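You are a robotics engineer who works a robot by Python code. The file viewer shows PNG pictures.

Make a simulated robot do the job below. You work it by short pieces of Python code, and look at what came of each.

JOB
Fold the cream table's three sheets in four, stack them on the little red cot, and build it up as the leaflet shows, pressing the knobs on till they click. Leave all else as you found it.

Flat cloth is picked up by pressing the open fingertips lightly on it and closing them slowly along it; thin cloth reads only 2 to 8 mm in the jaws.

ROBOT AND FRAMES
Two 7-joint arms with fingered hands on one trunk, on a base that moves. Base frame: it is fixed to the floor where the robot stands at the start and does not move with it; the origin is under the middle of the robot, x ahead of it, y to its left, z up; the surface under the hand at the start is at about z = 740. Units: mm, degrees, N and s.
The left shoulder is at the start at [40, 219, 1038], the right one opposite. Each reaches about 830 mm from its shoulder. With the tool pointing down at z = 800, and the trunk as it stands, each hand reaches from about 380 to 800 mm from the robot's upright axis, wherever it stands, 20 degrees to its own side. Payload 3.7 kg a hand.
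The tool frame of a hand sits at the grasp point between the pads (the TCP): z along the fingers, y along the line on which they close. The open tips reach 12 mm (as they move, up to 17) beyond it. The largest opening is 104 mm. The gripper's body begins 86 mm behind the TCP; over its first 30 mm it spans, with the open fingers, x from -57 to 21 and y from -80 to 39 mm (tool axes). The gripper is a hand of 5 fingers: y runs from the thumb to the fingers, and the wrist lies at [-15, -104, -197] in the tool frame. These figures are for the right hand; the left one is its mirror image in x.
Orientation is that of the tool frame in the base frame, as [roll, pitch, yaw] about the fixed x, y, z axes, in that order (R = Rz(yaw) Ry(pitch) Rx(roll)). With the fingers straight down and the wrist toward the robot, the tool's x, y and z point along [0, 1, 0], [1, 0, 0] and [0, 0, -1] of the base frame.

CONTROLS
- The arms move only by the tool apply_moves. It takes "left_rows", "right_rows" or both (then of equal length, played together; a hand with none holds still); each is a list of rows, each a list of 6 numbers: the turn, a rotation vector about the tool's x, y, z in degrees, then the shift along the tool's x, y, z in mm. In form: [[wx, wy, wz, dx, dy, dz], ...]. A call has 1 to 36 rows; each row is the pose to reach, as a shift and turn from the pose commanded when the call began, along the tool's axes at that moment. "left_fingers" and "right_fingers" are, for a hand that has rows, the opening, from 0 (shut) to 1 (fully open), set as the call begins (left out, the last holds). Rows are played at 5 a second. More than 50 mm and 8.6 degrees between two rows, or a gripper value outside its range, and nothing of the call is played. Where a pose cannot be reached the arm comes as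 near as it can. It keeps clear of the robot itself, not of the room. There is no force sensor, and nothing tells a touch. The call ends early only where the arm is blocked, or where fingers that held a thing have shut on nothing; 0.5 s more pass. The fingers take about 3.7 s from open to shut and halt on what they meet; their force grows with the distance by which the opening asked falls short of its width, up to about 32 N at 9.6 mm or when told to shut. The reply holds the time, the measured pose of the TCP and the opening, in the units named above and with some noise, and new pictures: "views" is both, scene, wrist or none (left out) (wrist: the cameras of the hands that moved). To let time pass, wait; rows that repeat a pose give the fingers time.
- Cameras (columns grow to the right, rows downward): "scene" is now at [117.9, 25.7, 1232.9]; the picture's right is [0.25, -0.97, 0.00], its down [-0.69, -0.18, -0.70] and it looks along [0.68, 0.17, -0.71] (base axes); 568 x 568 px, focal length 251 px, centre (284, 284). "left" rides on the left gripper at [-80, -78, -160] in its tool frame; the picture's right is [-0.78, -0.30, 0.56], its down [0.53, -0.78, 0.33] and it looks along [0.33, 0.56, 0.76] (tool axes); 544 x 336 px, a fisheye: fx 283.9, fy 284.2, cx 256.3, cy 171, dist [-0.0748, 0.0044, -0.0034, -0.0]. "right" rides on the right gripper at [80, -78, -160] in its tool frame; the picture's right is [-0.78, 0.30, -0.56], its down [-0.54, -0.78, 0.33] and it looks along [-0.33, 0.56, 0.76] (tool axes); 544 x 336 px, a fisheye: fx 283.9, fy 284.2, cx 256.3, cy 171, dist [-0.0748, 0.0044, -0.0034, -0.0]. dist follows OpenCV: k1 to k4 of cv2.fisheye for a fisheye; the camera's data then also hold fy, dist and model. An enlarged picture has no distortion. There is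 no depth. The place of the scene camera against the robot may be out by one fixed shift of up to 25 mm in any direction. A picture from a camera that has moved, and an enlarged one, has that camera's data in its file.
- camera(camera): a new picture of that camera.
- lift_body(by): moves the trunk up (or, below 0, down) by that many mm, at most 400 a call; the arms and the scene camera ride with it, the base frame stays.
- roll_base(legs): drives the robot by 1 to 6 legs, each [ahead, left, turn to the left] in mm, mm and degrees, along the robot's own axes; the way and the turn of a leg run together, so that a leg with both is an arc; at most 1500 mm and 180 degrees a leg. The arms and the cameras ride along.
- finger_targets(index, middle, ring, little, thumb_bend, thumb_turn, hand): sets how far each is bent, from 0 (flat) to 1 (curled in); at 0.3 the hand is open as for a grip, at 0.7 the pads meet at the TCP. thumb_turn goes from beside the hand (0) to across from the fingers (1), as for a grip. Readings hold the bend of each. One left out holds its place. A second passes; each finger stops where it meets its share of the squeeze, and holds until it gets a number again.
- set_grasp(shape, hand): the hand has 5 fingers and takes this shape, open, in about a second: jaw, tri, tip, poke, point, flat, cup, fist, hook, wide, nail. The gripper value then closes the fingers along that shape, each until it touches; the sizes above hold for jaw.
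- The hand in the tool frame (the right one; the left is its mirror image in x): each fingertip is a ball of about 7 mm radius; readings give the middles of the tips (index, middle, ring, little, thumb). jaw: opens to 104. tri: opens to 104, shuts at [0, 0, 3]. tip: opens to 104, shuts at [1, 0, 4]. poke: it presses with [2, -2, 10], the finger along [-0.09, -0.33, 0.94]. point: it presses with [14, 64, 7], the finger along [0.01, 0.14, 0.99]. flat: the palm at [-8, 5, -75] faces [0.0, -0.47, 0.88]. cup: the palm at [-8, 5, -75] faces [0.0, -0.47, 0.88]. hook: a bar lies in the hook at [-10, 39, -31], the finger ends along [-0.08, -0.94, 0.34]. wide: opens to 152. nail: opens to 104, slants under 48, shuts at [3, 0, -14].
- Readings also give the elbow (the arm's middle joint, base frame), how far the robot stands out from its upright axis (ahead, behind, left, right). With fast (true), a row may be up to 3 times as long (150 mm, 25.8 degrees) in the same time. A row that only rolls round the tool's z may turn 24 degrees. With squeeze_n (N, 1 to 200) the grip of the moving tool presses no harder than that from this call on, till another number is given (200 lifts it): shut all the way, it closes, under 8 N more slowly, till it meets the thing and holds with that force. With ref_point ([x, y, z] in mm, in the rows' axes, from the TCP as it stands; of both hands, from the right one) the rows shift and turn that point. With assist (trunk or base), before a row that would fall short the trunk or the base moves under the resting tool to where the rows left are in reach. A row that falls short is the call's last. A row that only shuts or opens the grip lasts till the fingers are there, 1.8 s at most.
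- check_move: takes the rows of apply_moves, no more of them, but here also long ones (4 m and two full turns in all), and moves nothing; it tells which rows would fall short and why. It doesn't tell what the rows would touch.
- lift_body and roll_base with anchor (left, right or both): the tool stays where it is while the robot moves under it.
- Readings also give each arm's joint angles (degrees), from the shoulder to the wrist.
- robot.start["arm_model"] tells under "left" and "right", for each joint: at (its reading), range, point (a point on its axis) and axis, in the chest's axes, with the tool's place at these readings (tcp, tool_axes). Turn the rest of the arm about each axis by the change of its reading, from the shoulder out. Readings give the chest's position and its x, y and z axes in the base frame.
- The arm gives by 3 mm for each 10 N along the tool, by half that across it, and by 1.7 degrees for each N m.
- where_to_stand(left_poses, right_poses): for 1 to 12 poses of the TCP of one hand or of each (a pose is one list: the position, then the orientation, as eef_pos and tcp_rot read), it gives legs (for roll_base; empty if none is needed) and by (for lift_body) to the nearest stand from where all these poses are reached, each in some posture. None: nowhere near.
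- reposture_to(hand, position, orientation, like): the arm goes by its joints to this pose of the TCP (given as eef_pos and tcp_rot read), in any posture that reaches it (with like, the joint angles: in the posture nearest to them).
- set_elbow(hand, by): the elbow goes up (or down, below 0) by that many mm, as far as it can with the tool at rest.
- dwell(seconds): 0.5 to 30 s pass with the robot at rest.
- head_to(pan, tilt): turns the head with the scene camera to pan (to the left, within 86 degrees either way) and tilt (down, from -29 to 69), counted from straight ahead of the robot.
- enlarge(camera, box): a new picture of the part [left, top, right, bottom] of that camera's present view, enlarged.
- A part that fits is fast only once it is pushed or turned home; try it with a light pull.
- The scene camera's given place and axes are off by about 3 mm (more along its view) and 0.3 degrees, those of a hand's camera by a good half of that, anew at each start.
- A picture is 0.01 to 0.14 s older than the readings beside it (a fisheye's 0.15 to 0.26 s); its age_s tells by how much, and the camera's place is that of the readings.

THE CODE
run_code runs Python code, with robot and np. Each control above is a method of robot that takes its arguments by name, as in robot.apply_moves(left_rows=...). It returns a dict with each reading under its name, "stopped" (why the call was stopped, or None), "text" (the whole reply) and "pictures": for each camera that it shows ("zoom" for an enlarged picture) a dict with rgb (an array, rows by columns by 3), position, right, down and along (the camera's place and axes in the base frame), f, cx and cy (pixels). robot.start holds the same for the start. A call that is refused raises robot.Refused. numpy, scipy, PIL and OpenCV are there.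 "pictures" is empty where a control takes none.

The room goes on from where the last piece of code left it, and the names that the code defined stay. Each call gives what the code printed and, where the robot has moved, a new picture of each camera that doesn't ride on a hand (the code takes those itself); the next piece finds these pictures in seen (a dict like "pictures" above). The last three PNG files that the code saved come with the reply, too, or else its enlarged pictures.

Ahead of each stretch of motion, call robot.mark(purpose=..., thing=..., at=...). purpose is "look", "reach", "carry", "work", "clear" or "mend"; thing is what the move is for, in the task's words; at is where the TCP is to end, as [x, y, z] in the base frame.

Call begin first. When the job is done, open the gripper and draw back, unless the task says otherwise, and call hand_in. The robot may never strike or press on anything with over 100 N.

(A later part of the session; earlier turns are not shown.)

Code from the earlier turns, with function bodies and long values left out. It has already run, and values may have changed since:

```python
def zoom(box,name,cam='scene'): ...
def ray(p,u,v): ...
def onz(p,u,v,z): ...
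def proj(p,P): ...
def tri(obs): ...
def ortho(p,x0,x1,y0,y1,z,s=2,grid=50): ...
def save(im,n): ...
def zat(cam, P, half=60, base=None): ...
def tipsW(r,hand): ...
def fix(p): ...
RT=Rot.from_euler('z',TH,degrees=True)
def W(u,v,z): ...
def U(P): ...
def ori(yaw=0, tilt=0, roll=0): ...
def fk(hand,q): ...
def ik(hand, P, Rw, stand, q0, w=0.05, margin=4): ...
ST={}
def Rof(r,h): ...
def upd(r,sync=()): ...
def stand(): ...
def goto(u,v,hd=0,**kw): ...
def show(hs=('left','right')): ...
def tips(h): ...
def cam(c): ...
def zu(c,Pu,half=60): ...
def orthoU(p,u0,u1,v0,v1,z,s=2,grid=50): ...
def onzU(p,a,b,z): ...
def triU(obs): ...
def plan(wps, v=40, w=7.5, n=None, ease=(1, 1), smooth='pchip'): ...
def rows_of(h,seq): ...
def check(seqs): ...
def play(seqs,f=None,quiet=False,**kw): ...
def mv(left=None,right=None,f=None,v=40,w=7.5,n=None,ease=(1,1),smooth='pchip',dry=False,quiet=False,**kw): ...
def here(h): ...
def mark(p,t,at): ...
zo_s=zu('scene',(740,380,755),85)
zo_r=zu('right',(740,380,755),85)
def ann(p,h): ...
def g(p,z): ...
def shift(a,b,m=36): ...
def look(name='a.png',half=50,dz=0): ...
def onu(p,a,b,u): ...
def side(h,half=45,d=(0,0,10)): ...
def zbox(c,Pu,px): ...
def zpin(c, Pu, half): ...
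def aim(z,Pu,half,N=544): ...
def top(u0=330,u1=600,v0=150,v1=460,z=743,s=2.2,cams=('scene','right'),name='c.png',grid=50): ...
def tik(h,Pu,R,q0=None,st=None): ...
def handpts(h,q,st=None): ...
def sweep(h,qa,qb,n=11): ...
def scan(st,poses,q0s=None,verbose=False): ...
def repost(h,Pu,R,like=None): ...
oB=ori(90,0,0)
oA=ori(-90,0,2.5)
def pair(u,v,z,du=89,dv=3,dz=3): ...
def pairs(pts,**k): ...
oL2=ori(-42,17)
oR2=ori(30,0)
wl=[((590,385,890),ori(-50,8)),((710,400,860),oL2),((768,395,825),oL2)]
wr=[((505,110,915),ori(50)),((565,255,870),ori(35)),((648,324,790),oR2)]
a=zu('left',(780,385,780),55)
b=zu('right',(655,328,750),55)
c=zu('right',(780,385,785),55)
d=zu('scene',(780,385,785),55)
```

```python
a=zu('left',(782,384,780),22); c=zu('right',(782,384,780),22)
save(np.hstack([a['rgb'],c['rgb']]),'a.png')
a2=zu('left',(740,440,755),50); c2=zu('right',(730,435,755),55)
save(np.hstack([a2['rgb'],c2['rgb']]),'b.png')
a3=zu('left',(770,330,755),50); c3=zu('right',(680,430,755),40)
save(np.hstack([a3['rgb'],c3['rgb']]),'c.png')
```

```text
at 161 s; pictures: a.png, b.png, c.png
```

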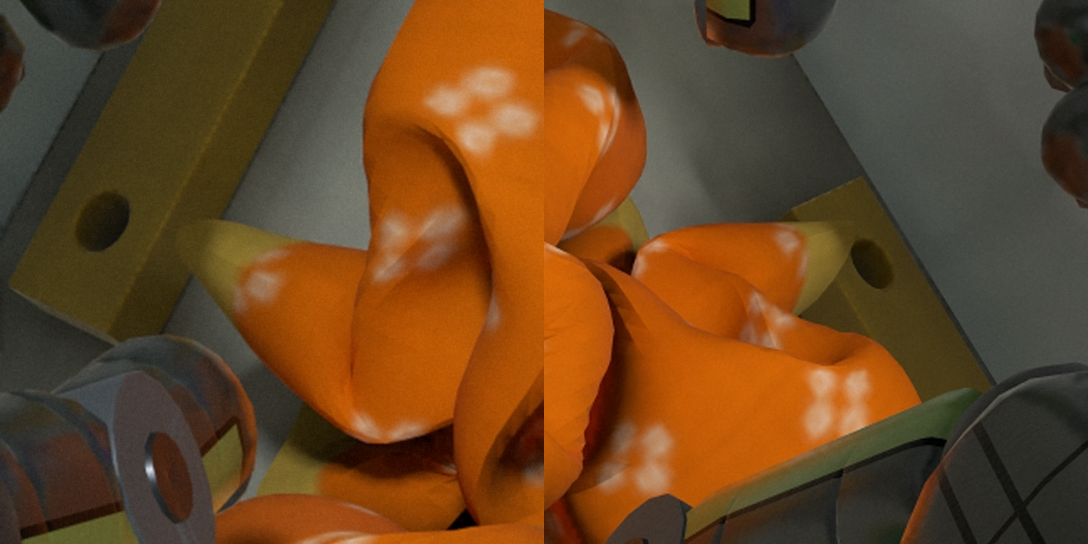

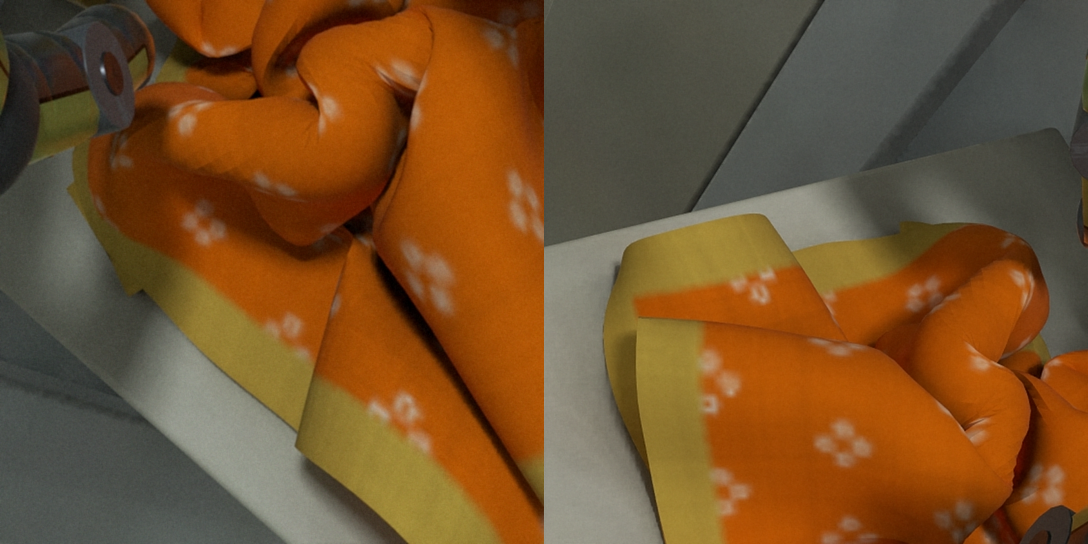

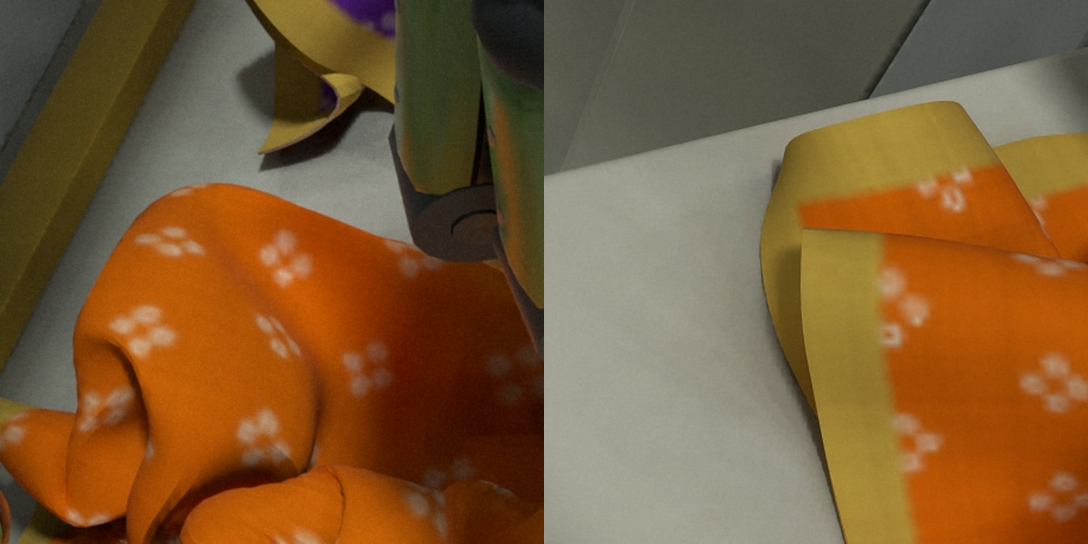

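```python
print('field corner',triU([(c3,253,205),(zo_s,46,408),(zo_r,67,300)]))
print('outer',triU([(c3,245,143),(zo_s,10,405),(zo_r,48,270)]))
print('loop top outer',triU([(c3,415,102),(zo_s,35,306),(zo_r,110,222)]))
print('fold of near edge',triU([(c3,258,229),(zo_s,67,398),(zo_r,73,314)]))
print('lower',triU([(c3,218,250),(zo_s,25,430)]))
s_=zu('scene',(685,440,760),45); l_=zu('left',(685,445,760),45)
save(np.hstack([s_['rgb'][:544,:544],l_['rgb']]),'a.png')
save(np.hstack([zo_s['rgb'][250:520,0:270].repeat(2,0).repeat(2,1),zo_r['rgb'][180:450,0:270].repeat(2,0).repeat(2,1)]),'b.png')
```

```text
field corner (array([676.7, 443. , 759.7]), [2.4, 1.1, 1.4])
outer (array([685.7, 456. , 754.3]), [2.8, 1.8, 1.0])
loop top outer (array([705.6, 447.5, 774. ]), [1.9, 1.0, 1.0])
fold of near edge (array([667.2, 434.1, 770.7]), [2.3, 1.0, 1.4])
lower (array([677.8, 447.9, 747.9]), [2.8, 2.8])
at 161 s; pictures: a.png, b.png
```

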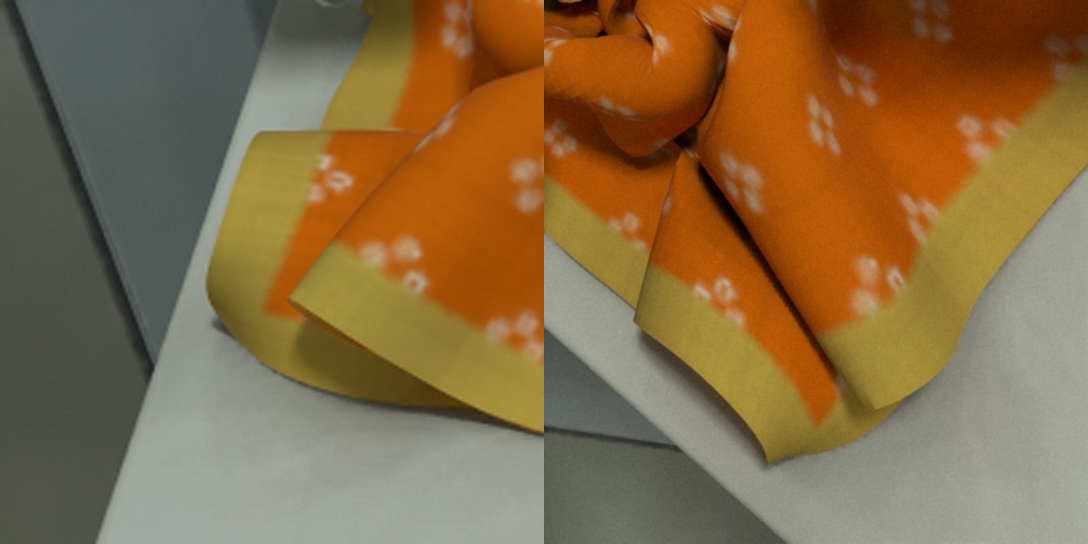

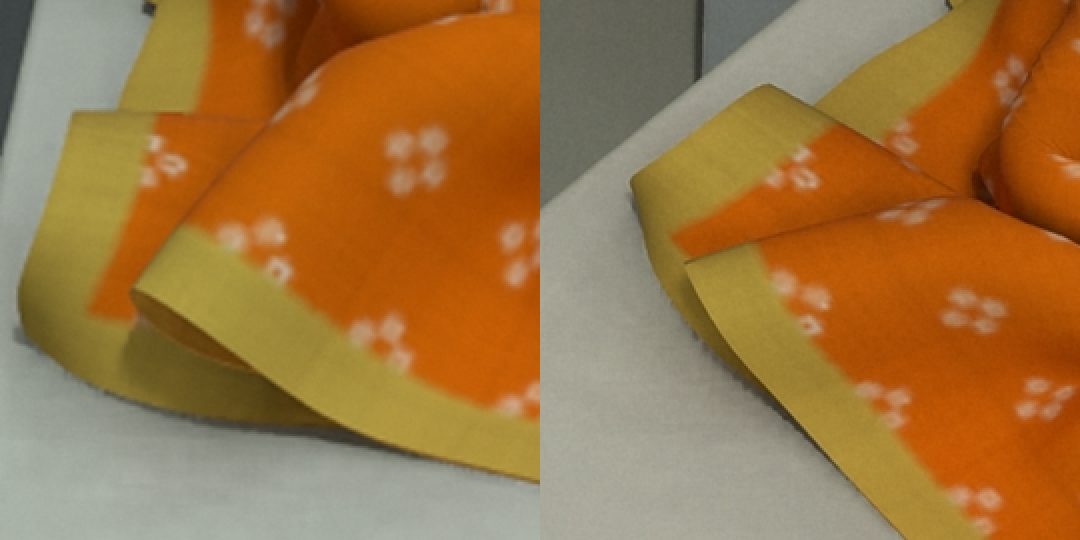

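```python
print('tip',triU([(l_,226,463),(s_,212,322)]),'field',triU([(l_,273,426),(s_,264,314),(c3,253,205)]),'loop',triU([(l_,91,320),(s_,258,131),(c3,415,102)]),'fold',triU([(l_,331,408),(s_,290,300),(c3,258,229)]))
oE=ori(-65,42)
zE=RT.inv().apply(oE.as_matrix()[:,2]); print(zE)
G=np.array([693,445,763.]); pre=G-35*zE; print(pre)
tik('left',pre,oE); tik('left',G,oE)
wl=[((735,440,830),ori(-52,28)),(tuple(pre),oE)]
mv(wl,None,dry=True)
mark('reach','orange sheet',pre)
r=mv(wl,[((648,324,788),oR2),((654,327,772),oR2)],f={'left':24})
for h in('left','right'): print(tips(h)[[0,1,4]].round(1))
a=zu('left',(690,450,765),45); c=zu('right',(690,450,765),45); d=zu('scene',(690,450,765),45)
save(np.hstack([a['rgb'],c['rgb'],d['rgb'][:544,:544]]),'a.png')
b=zu('right',(655,328,750),50); save(np.hstack([orthoU(b,610,700,280,370,742.5,s=6,grid=10),b['rgb'][:540]]),'b.png')
```

```text
tip (array([692.4, 457.5, 743.4]), [0.9, 0.9]) field (array([683.3, 445.6, 754.1]), [1.7, 1.0, 2.4]) loop (array([715. , 449.9, 767.4]), [2.6, 0.8, 2.7]) fold (array([672.6, 435.5, 767.1]), [1.7, 0.9, 2.4])
[ 0.28278681 -0.60643828 -0.74314483]
[683.10246152 466.22533977 789.01006889]
left [683. 466. 789.] [ 52.  41. -44.  50. 137. -66. -90.] 0.0 0.0 elbow [317. 638. 898.]
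left [693. 445. 763.] [ 52.  37. -44.  45. 136. -66. -93.] 0.1 0.0 elbow [329. 617. 888.]
7 rows
every row is in reach
left fingertips at the last pose, as now bent (base frame): [[627.0, 521.0, 800.0], [643.0, 531.0, 800.0], [625.0, 590.0, 825.0], [632.0, 601.0, 830.0], [618.0, 554.0, 772.0]]
left tcp [683.1 465.6 788.9] err [ 0.  -0.7 -0.1] 0.2 w 23.9 q [ 54.  43. -48.  51. 141. -65. -90.] elb [315. 642. 903.]
right tcp [654.3 327.1 771.9] err [ 0.3  0.1 -0.1] 0.2 w 35.9 q [ 68.  -0. -66.  67.  41. -69.  31.] elb [406.  20. 925.]
t 162.8 stopped None chest [  72.8  221.5 1036.6]
[[683.1 447.1 798.8]
 [698.4 454.1 798.3]
 [678.8 476.9 772.8]]
[[670.6 346.8 767.7]
 [679.8 331.4 768.3]
 [632.3 314.4 770.2]]
at 163 s; pictures: scene, a.png, b.png
```

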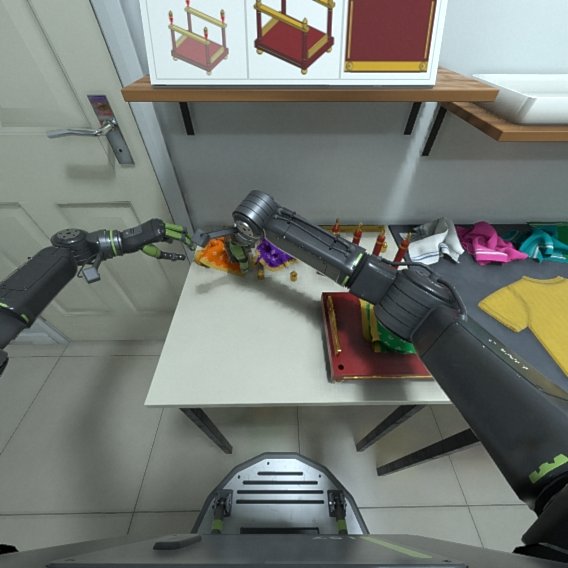

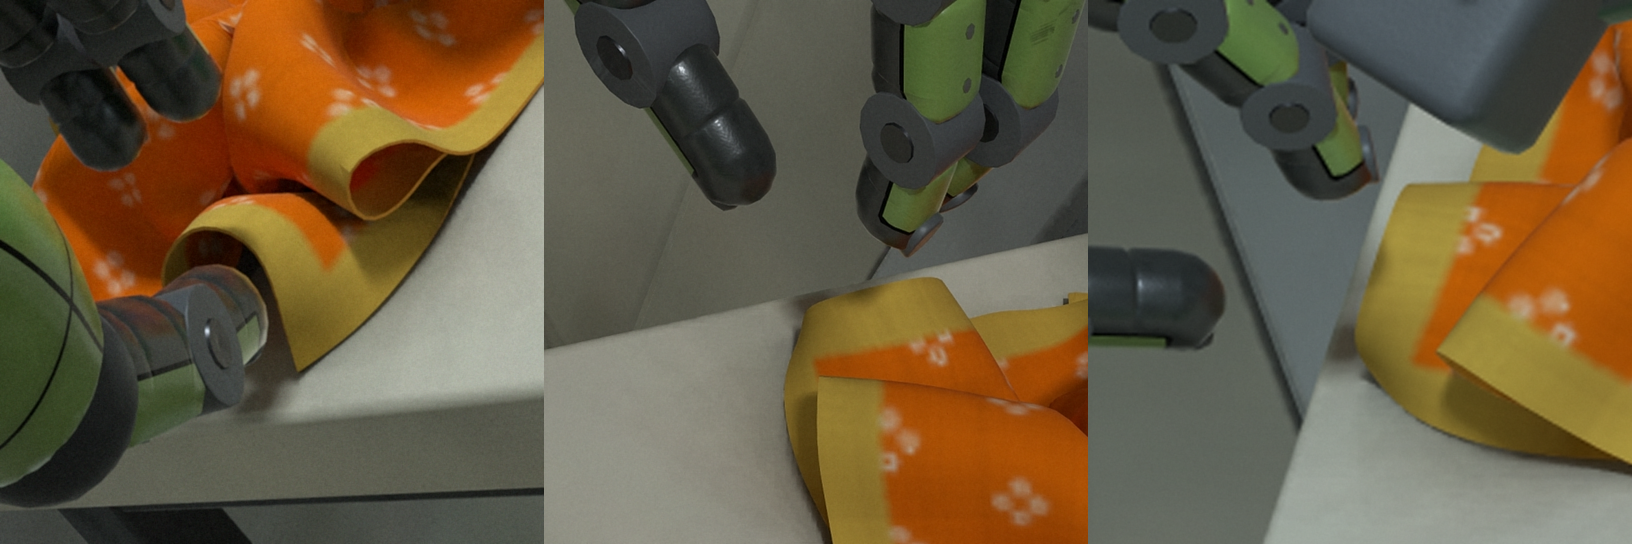

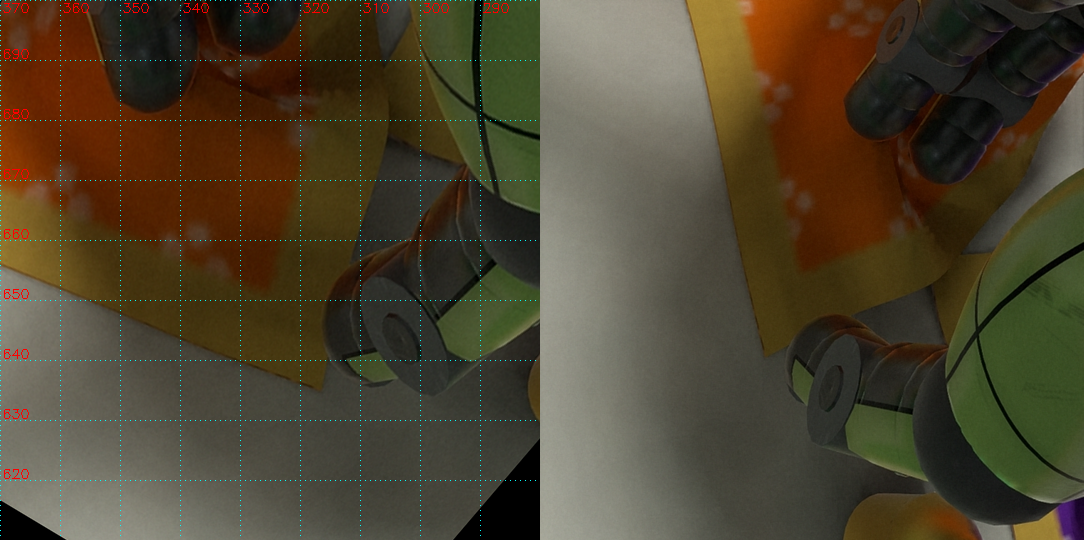

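```python
print('tip by left cam',onzU(a,299,372,742).round(1))
for z in (760,765,770): print(z,onzU(a,205,226,z).round(1))
print(triU([(a,328,270),(d,1413-1088,362)]))
```

```text
tip by left cam [693.3 459.2 742. ]
760 [719.3 432.8 760. ]
765 [710.1 440.4 765. ]
770 [700.9 448.1 770. ]
(array([685. , 445.5, 752.4]), [0.2, 0.2])
at 163 s; pictures: none, as the robot has not moved
```

```python
mark('reach','orange sheet',(706,441,764))
r=mv([((694,466,768),oE),((706,441,764.5),oE)],[((660,331.5,762),oR2),((661,332,751.5),oR2)],v=10,f={'left':16})
for h in('left','right'): print(tips(h)[[0,1,4]].round(1))
a=zu('left',(700,445,765),40); c=zu('right',(700,445,765),40); d=zu('scene',(700,445,765),45)
save(np.hstack([a['rgb'],c['rgb'],d['rgb'][:544,:544]]),'a.png')
b=zu('right',(655,328,750),50); save(b['rgb'],'b.png')
```

```text
left tcp [706.  440.2 765.2] err [-0.  -0.8  0.7] 0.2 w 16.1 q [ 56.  35. -48.  40. 138. -66. -94.] elb [342. 607. 897.]
right tcp [662.2 332.7 755.6] err [1.2 0.7 4.1] 0.4 w 34.3 q [ 70.  -1. -72.  62.  44. -63.  32.] elb [410.  25. 932.]
t 164.9 stopped None chest [  72.2  221.1 1035.8]
[[703.6 424.2 773. ]
 [719.9 432.1 772.9]
 [702.  449.2 752.4]]
[[677.9 350.5 751.7]
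 [686.5 336.1 751.3]
 [640.2 320.  753.7]]
at 165 s; pictures: scene, a.png, b.png
```

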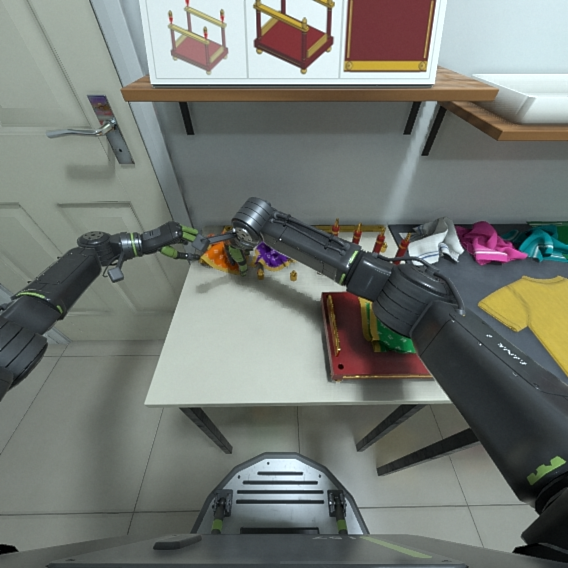

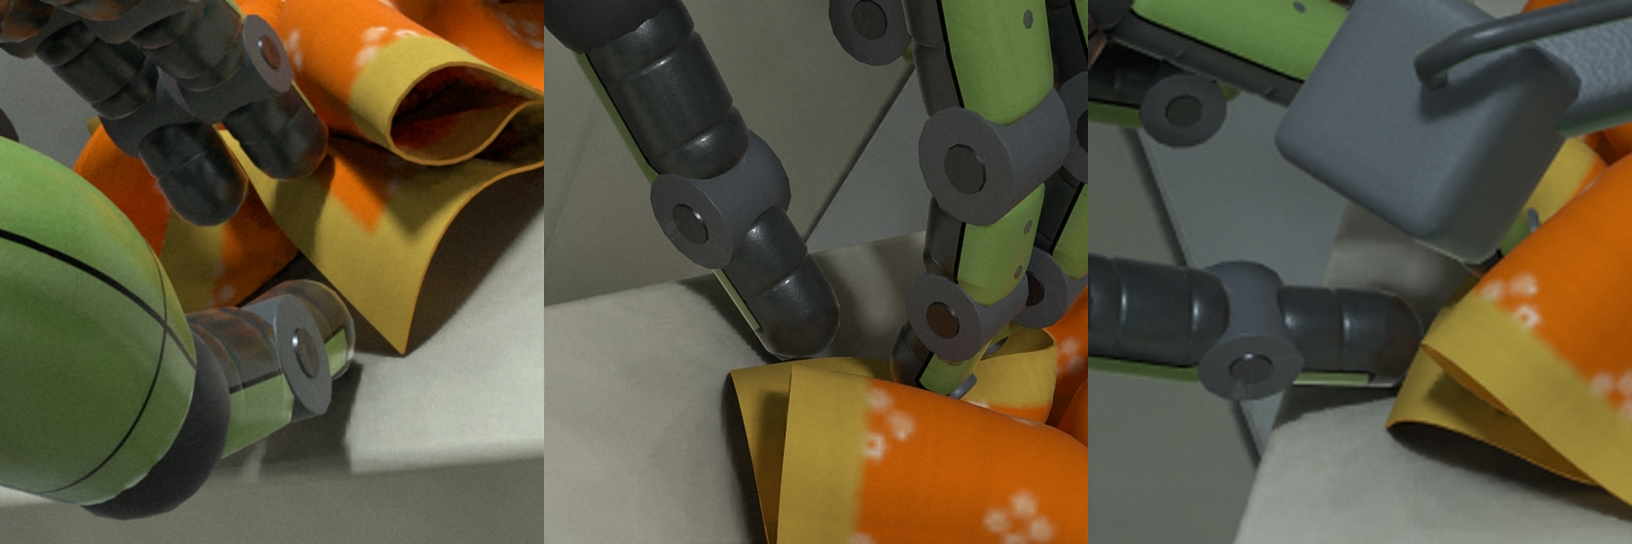

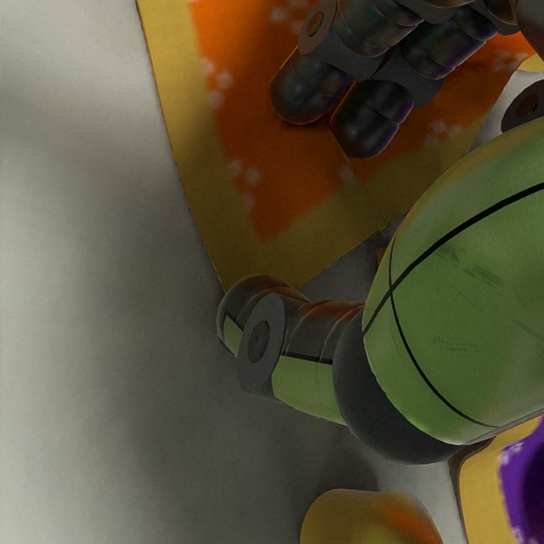

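```python
print('tip',triU([(a,404,354),(c,187,372),(d,299,424)]))
print('fold',triU([(a,390,140),(c,248,365),(d,335,345)]))
print('edge',triU([(a,228,132),(c,475,335)]))
T=tipsW(ST,'left')
for p,n in((a,'a'),(c,'c')): print(n,proj(p,T[[0,1,4]]).round(),proj(p,np.array(ST['left_eef_pos'])).round())
# near-right finger ray distances to the edge
for px in [(404,354),(350,303),(298,250),(262,200)]:
    for z in (745,752,760,768): print(px,z,onzU(a,*px,z).round(),proj(c,onz(a,*px,z)).round())
```

```text
tip (array([688.3, 447.6, 742.9]), [1.2, 1.8, 1.8])
fold (array([677.7, 432.2, 770.5]), [1.6, 2.0, 1.7])
edge (array([716.2, 423.8, 779.1]), [2.9, 2.9])
a [[278. 136.]
 [198. 188.]
 [294. 328.]] [[255. 235.]]
c [[397. 379.]
 [436. 326.]
 [264. 331.]] [[337. 326.]]
(404, 354) 745 [684. 451. 745.] [[163. 364.]]
(404, 354) 752 [674. 459. 752.] [[106. 309.]]
(404, 354) 760 [663. 469. 760.] [[ 32. 238.]]
(404, 354) 768 [652. 478. 768.] [[-53. 156.]]
(350, 303) 745 [703. 436. 745.] [[288. 412.]]
(350, 303) 752 [692. 446. 752.] [[231. 358.]]
(350, 303) 760 [679. 456. 760.] [[157. 289.]]
(350, 303) 768 [667. 467. 768.] [[ 71. 209.]]
(298, 250) 745 [729. 416. 745.] [[433. 468.]]
(298, 250) 752 [715. 427. 752.] [[377. 418.]]
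(298, 250) 760 [700. 440. 760.] [[303. 351.]]
(298, 250) 768 [686. 452. 768.] [[217. 274.]]
(262, 200) 745 [756. 392. 745.] [[573. 531.]]
(262, 200) 752 [740. 405. 752.] [[517. 482.]]
(262, 200) 760 [723. 420. 760.] [[444. 418.]]
(262, 200) 768 [705. 435. 768.] [[359. 344.]]
at 165 s; pictures: none, as the robot has not moved
```

```python
r=mv([((699,435,763.5),oE)],None,n=1,quiet=True)
r=mv([((699,435,763.5),oE)],[((661,332,751.5),oR2)],n=1,f=0,squeeze_n=9)
for h in('left','right'): print(tips(h)[[0,1,4]].round(1))
a=zu('left',(695,440,765),40); c=zu('right',(695,440,765),40); d=zu('scene',(695,440,765),45)
save(np.hstack([a['rgb'],c['rgb'],d['rgb'][:544,:544]]),'a.png')
b=zu('right',(658,330,752),45); save(np.hstack([b['rgb'],zu('left',(658,330,752),45)['rgb']]),'b.png')
```

```text
left tcp [699.6 434.7 763.8] err [ 0.6 -0.3  0.3] 0.2 w 0.0 q [ 54.  36. -48.  45. 138. -64. -93.] elb [334. 614. 892.]
right tcp [662.3 333.4 756.1] err [1.3 1.4 4.6] 0.1 w 0.0 q [ 70.  -1. -72.  62.  45. -63.  32.] elb [410.  26. 933.]
t 170.7 stopped None chest [  72.3  221.5 1035.8]
[[692.7 426.1 762.5]
 [710.4 433.5 763.6]
 [699.6 433.1 759.6]]
[[657.2 342.4 752.6]
 [668.8 327.1 752.7]
 [653.9 327.9 752.5]]
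at 172 s; pictures: scene, a.png, b.png
```

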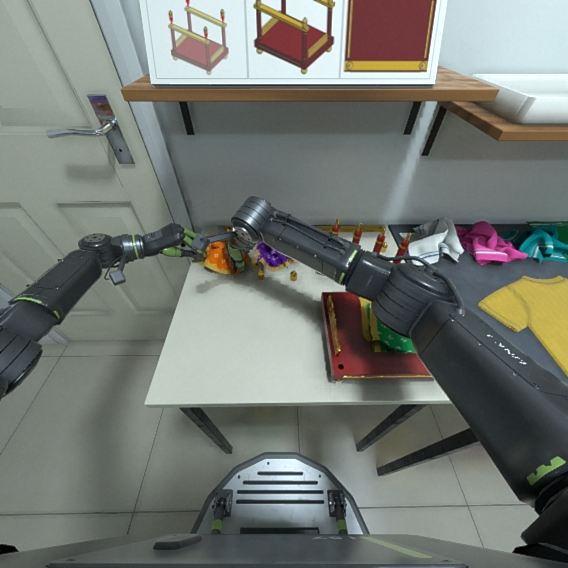

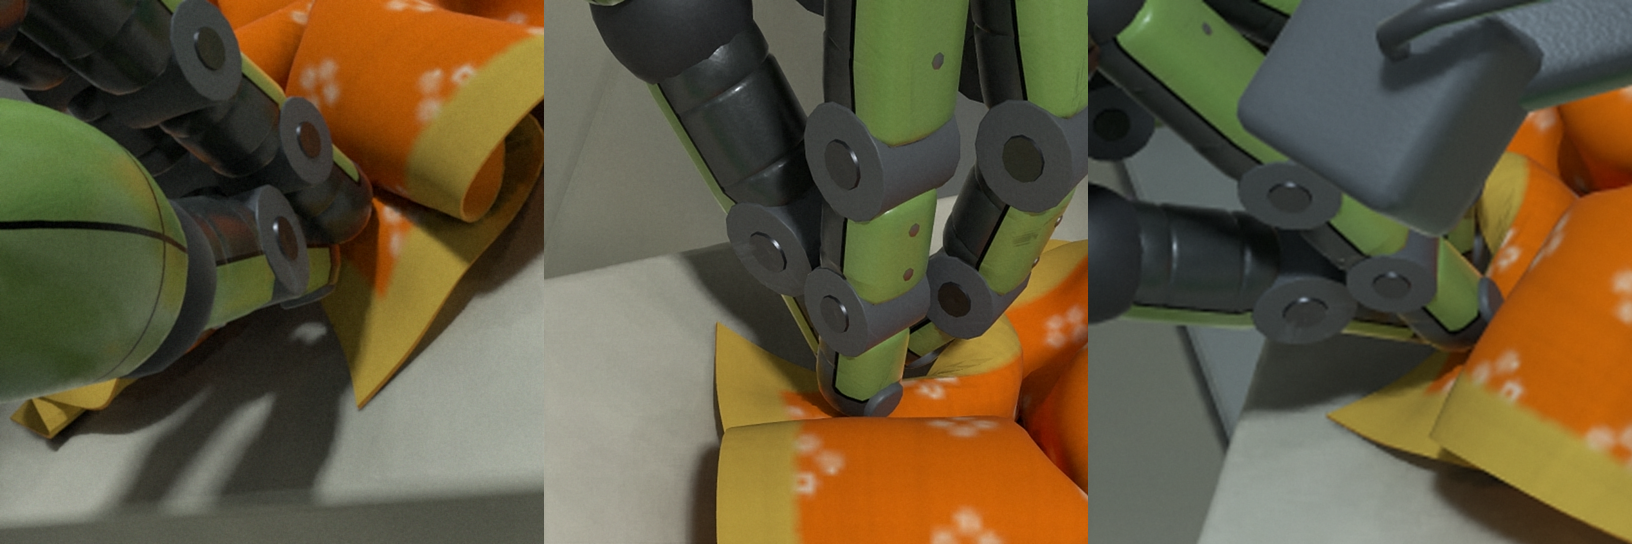

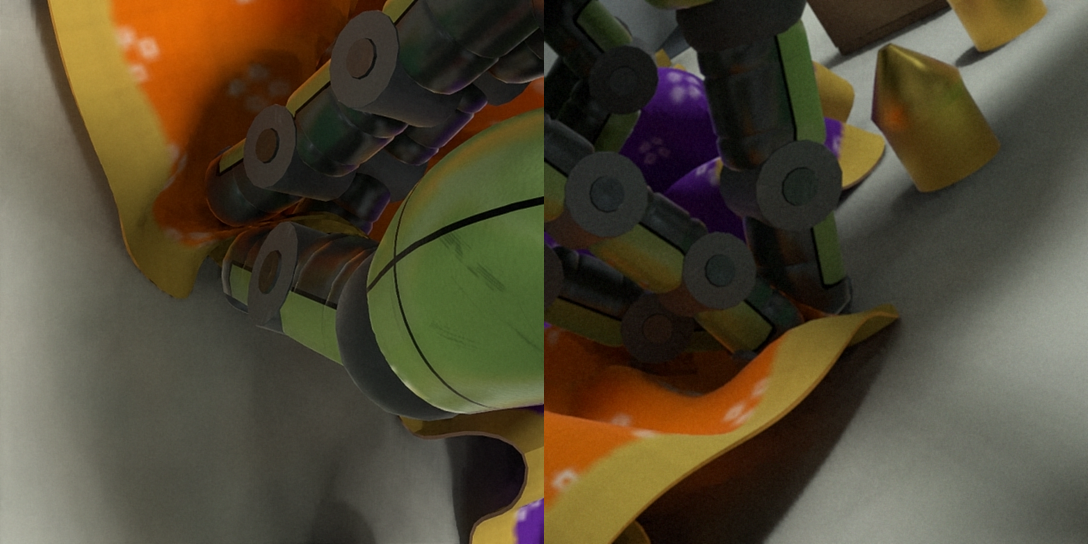

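```python
mark('work','orange sheet',(640,328,790))
r=mv([((697,440,785),oE)],[((645,328,790),oR2)],v=12)
a=zu('left',(695,440,765),50); c=zu('right',(695,440,765),50); d=zu('scene',(695,440,765),55)
save(np.hstack([a['rgb'],c['rgb'],d['rgb'][:544,:544]]),'a.png')
b=zu('right',here('right'),45); save(np.hstack([b['rgb'],zu('left',here('right'),55)['rgb']]),'b.png')
```

```text
left tcp [697.9 440.6 785.4] err [0.9 0.6 0.4] 0.2 w 0.0 q [ 56.  39. -50.  49. 140. -63. -91.] elb [329. 626. 902.]
right tcp [645.4 328.  789.4] err [ 0.4 -0.  -0.6] 0.3 w 0.0 q [ 72.   1. -70.  70.  45. -70.  35.] elb [413.  12. 943.]
t 173.6 stopped None chest [  72.9  221.7 1036. ]
at 174 s; pictures: scene, a.png, b.png
```

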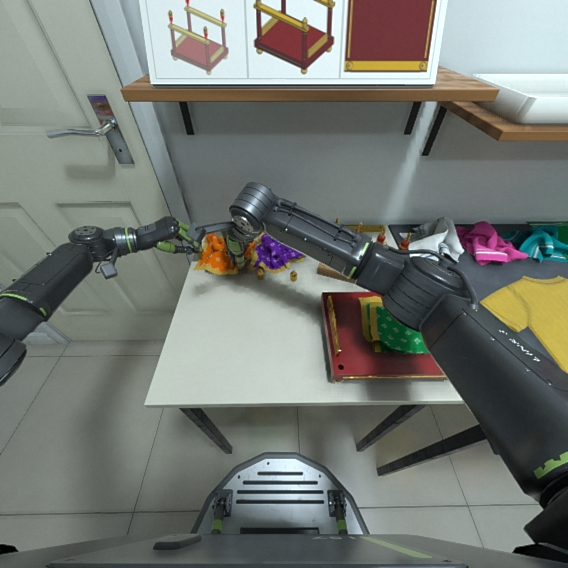

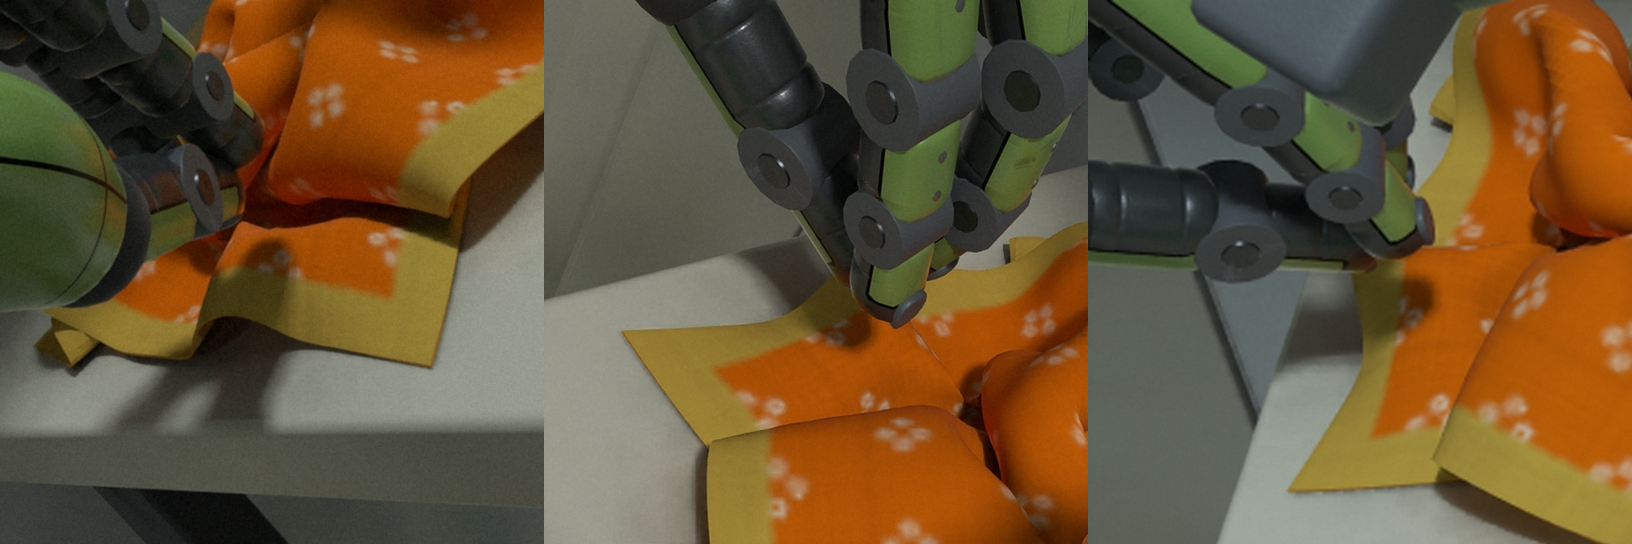

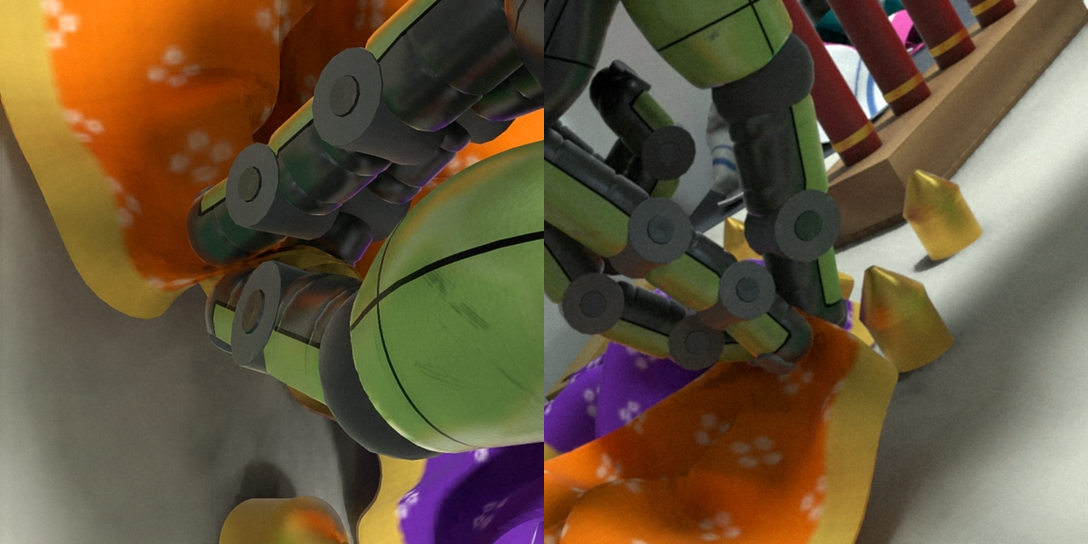

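```python
oL3=ori(-18,0)
mark('reach','orange sheet',(690,442,775))
wl=[((692,446,800),ori(-45,25)),((688,443,778),oL3)]
wr=[((600,315,798),oR2),((560,302,800),oR2)]
r=mv(wl,wr,f={'left':32},v=20)
print(tips('left')[[0,1,4]].round(1))
a=zu('left',(685,440,745),55); save(np.hstack([orthoU(a,640,740,390,480,742,s=5.44,grid=10),a['rgb']]),'a.png')
save(zu('scene',(670,380,760),120)['rgb'],'b.png')
```

```text
left tcp [688.4 442.8 778.7] err [ 0.4 -0.2  0.7] 0.3 w 30.4 q [ 85.  45. -93.  82.  72. -48.  26.] elb [ 348.  649. 1014.]
right tcp [560.6 301.6 799.2] err [ 0.6 -0.4 -0.8] 0.3 w 0.0 q [ 68.  11. -72.  96.  42. -81.  48.] elb [405. -40. 926.]
t 176.3 stopped None chest [  72.7  221.  1035.4]
[[707.9 428.4 774.8]
 [713.  444.2 774.1]
 [665.8 450.  775.7]]
at 176 s; pictures: scene, a.png, b.png
```

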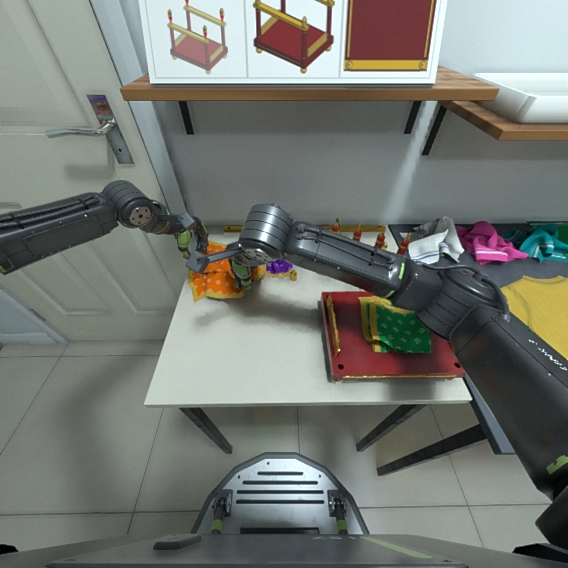

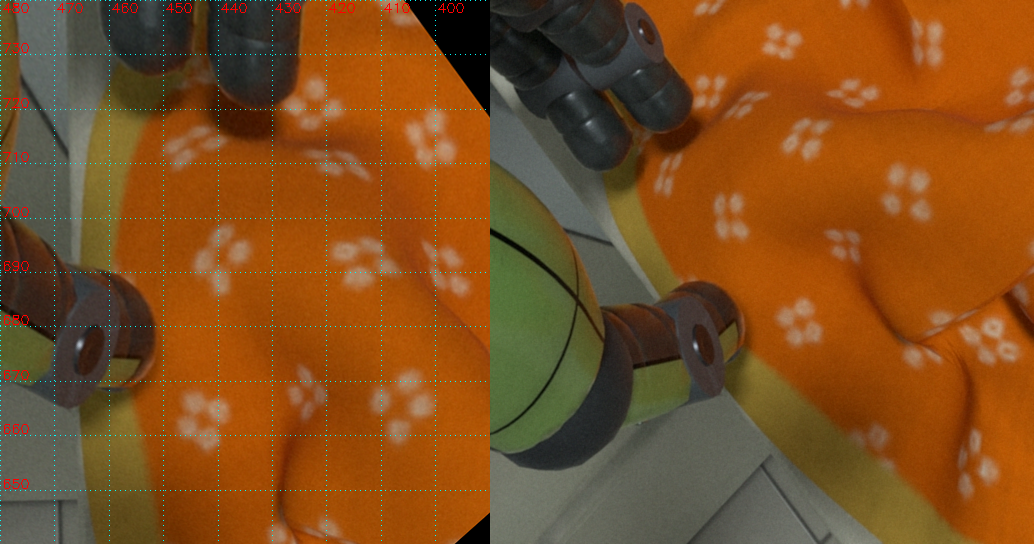

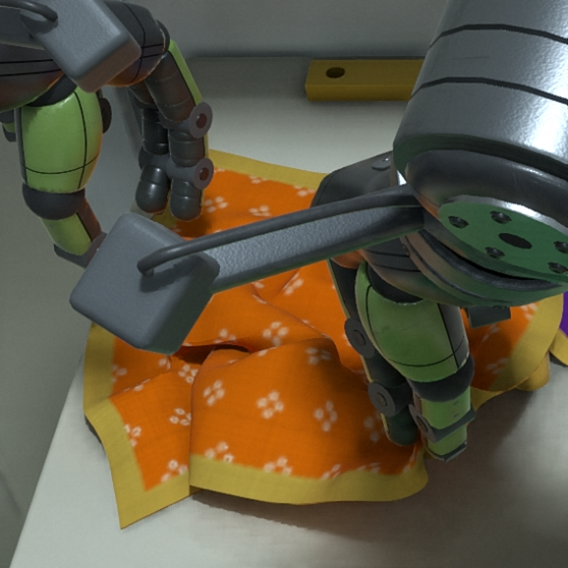

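```python
a=zu('left',(600,425,745),60); d=zu('scene',(600,425,745),60)
save(np.hstack([orthoU(p,550,660,370,480,742.5,s=5,grid=10) for p in (a,d)]),'a.png')
save(np.hstack([a['rgb'],zu('right',(600,425,745),60)['rgb']]),'b.png')
```

```text
at 176 s; pictures: a.png, b.png
```

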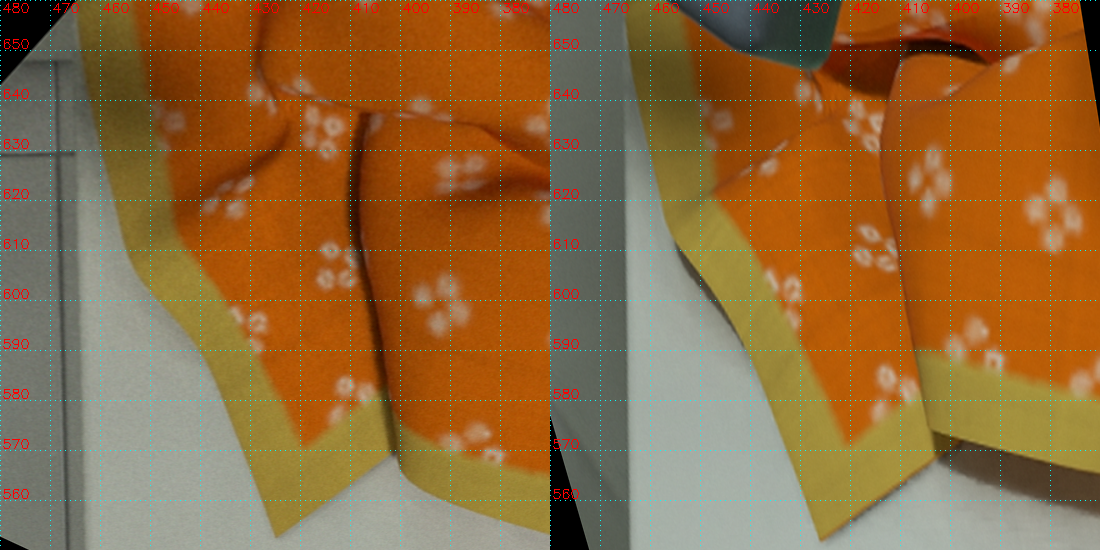

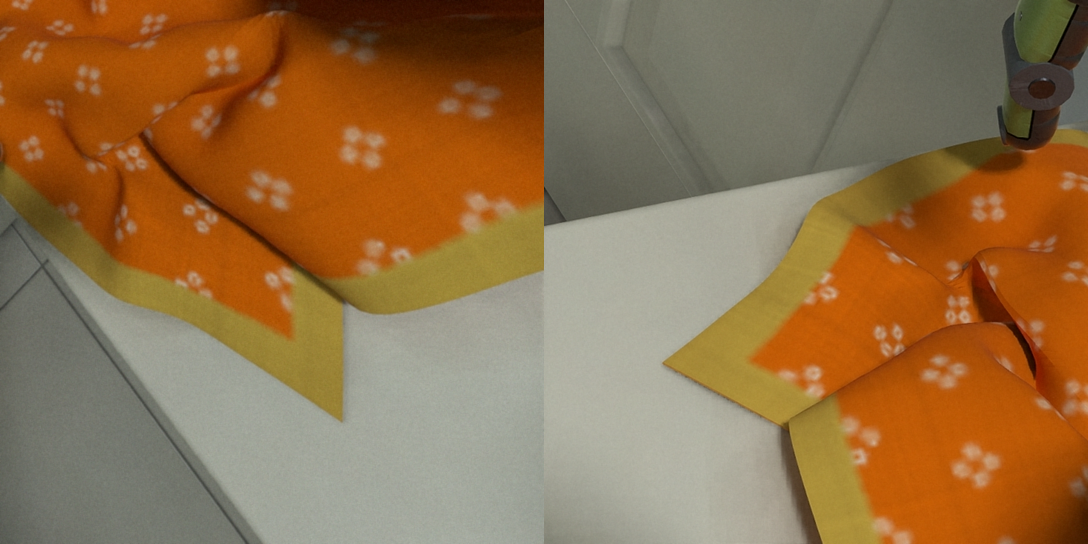

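```python
oL3=ori(-3,0,-2); oR3=ori(42,0)
wl=[((610,432,790),ori(-8,0,-2)),((582,425,772),oL3),((581,424.5,748.8),oL3)]
wr=[((560,300,800),ori(38)),((560,299,800),oR3),((560,299,800),oR3)]
mv(wl,wr,dry=True)
mark('reach','orange sheet',(581,424,750))
r=mv(wl,wr,v=22)
print(tips('left')[[0,1,4]].round(1))
a=zu('left',here('left'),45); save(a['rgb'],'a.png')
```

```text
6 rows
every row is in reach
left fingertips at the last pose, as now bent (base frame): [[552.0, 482.0, 745.0], [551.0, 499.0, 745.0], [520.0, 515.0, 803.0], [518.0, 526.0, 810.0], [505.0, 487.0, 746.0]]
right fingertips at the last pose, as now bent (base frame): [[515.0, 368.0, 797.0], [530.0, 357.0, 796.0], [538.0, 341.0, 865.0], [546.0, 332.0, 870.0], [517.0, 353.0, 796.0]]
left tcp [581.7 423.8 753.3] err [ 0.7 -0.7  4.5] 0.2 w 31.3 q [ 82.  54. -96. 112.  47. -60.  68.] elb [ 310.  685. 1006.]
right tcp [560.2 298.8 799.5] err [ 0.2 -0.2 -0.5] 0.4 w 0.0 q [ 69.  13. -71.  95.  49. -74.  34.] elb [404. -54. 929.]
t 178.6 stopped None chest [  71.6  220.8 1036.2]
[[604.3 414.8 749.6]
 [605.1 431.3 748.3]
 [558.  424.7 750.4]]
at 179 s; pictures: scene, a.png
```

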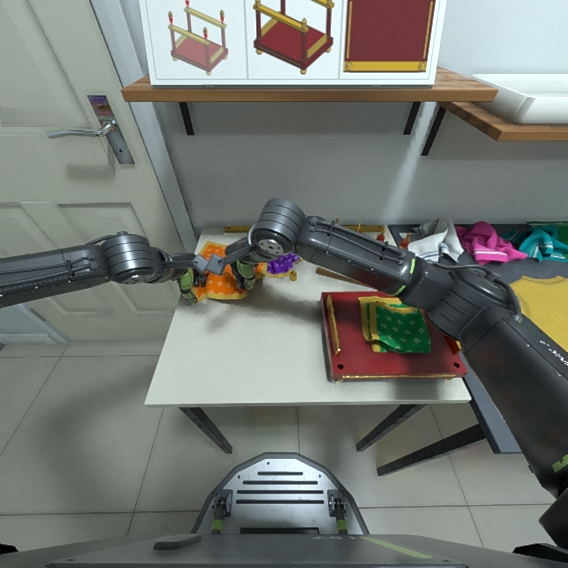

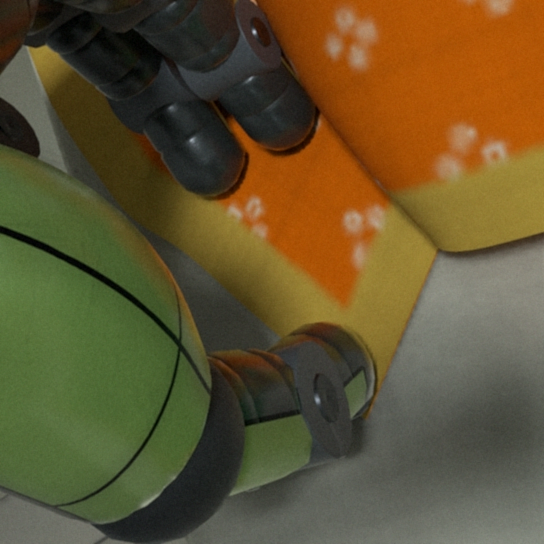

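```python
r=mv([((581,424.5,748.8),oL3)],None,n=1,f=0,squeeze_n=9)
print(tips('left')[[0,1,4]].round(1))
a=zu('left',here('left'),45)
mark('work','orange sheet',(565,455,810))
r=mv([((578,430,770),oL3),((562,458,812),ori(-22,3))],None,v=15)
save(np.hstack([a['rgb'],zu('left',here('left'),60)['rgb'],zu('right',here('left'),60)['rgb']]),'a.png')
```

```text
left tcp [582.  423.4 752.8] err [ 1.  -1.1  4. ] 0.2 w 0.0 q [ 82.  54. -96. 112.  47. -60.  68.] elb [ 310.  685. 1005.]
t 180.9 stopped None chest [  71.6  220.7 1036.1]
[[581.9 415.3 750.3]
 [586.1 432.  750.3]
 [576.5 424.4 749.8]]
left tcp [562.5 457.4 812.3] err [ 0.5 -0.6  0.3] 0.2 w 0.0 q [ 88.  67. -93. 116.  64. -51.  36.] elb [ 256.  721. 1030.]
t 183.1 stopped None chest [  72.3  221.3 1036.1]
at 183 s; pictures: scene, a.png
```

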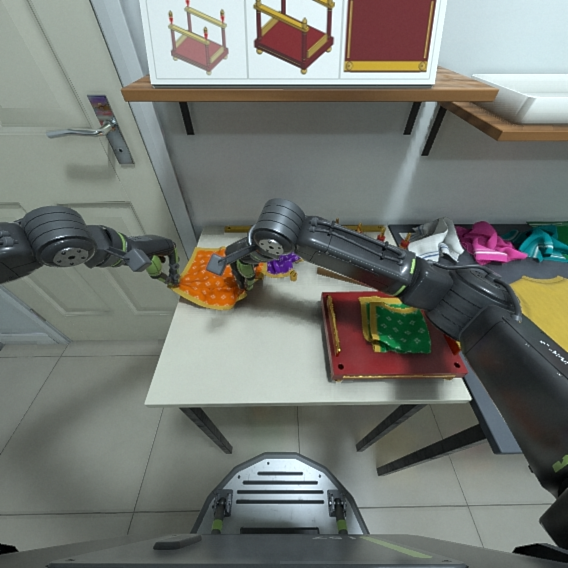

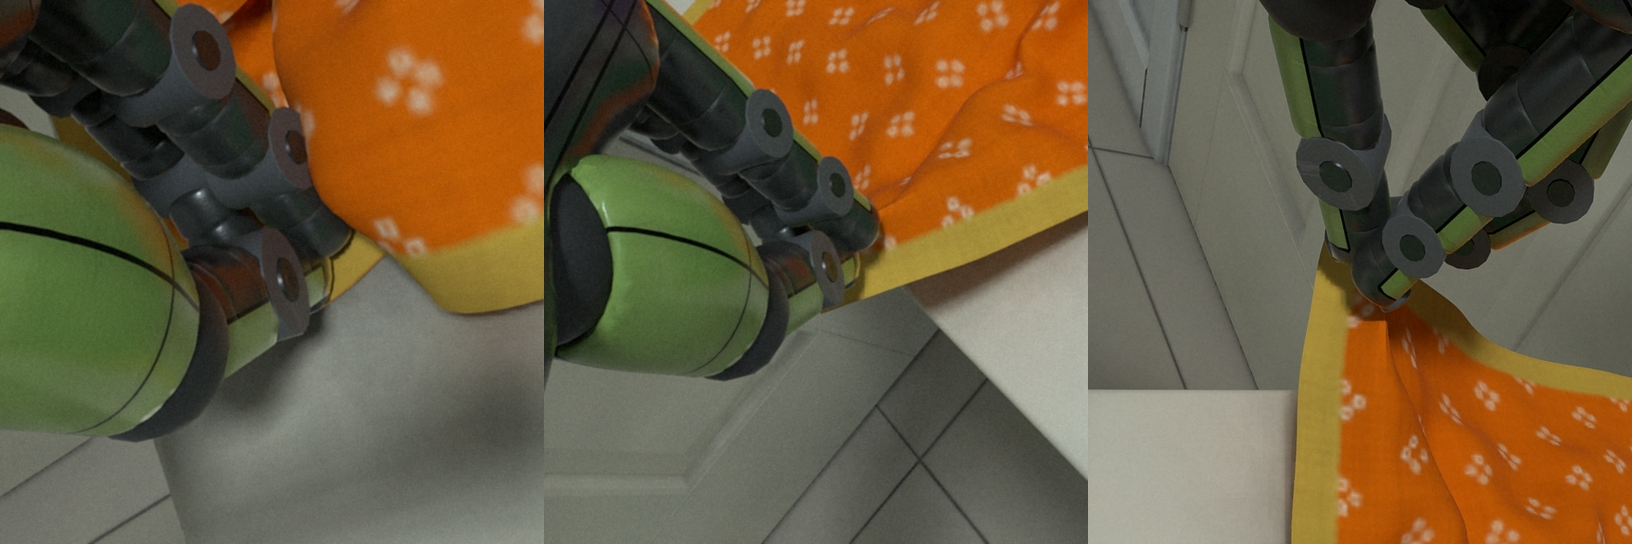

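```python
oLh=ori(-28,12); oRh=ori(28,12)
wl=[((550,495,880),ori(-25,6)),((545,503,970),oLh),((548,480,1015),oLh),((552,420,1015),oLh)]
wr=[((550,300,875),ori(36,6)),((545,300,970),oRh),((548,275,1015),oRh),((552,215,1015),oRh)]
mv(wl,wr,dry=True)
mark('work','orange sheet',(552,420,1015))
r=mv(wl,wr,v=28)
zs_=zu('scene',(552,315,900),170); save(zs_['rgb'],'a.png')
save(np.hstack([zu('left',(552,330,900),130)['rgb'],zu('right',(552,300,900),130)['rgb']]),'b.png')
```

```text
10 rows
every row is in reach
left fingertips at the last pose, as now bent (base frame): [[498.0, 472.0, 1012.0], [507.0, 487.0, 1012.0], [492.0, 510.0, 1078.0], [495.0, 522.0, 1082.0], [497.0, 483.0, 1012.0]]
right fingertips at the last pose, as now bent (base frame): [[519.0, 286.0, 1012.0], [531.0, 271.0, 1011.0], [523.0, 246.0, 1078.0], [528.0, 235.0, 1082.0], [517.0, 271.0, 1009.0]]
left tcp [ 552.4  419.9 1015.5] err [ 0.4 -0.1  0.5] 0.2 w 0.0 q [108.  64. -81. 115.  86. -65.  29.] elb [ 260.  715. 1088.]
right tcp [ 551.7  214.6 1014.8] err [-0.3 -0.4 -0.2] 0.4 w 0.0 q [ 87.  24. -56. 111.  59. -92.  48.] elb [ 407. -115. 1033.]
t 186.2 stopped None chest [  72.   220.8 1035.3]
at 187 s; pictures: scene, a.png, b.png
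```

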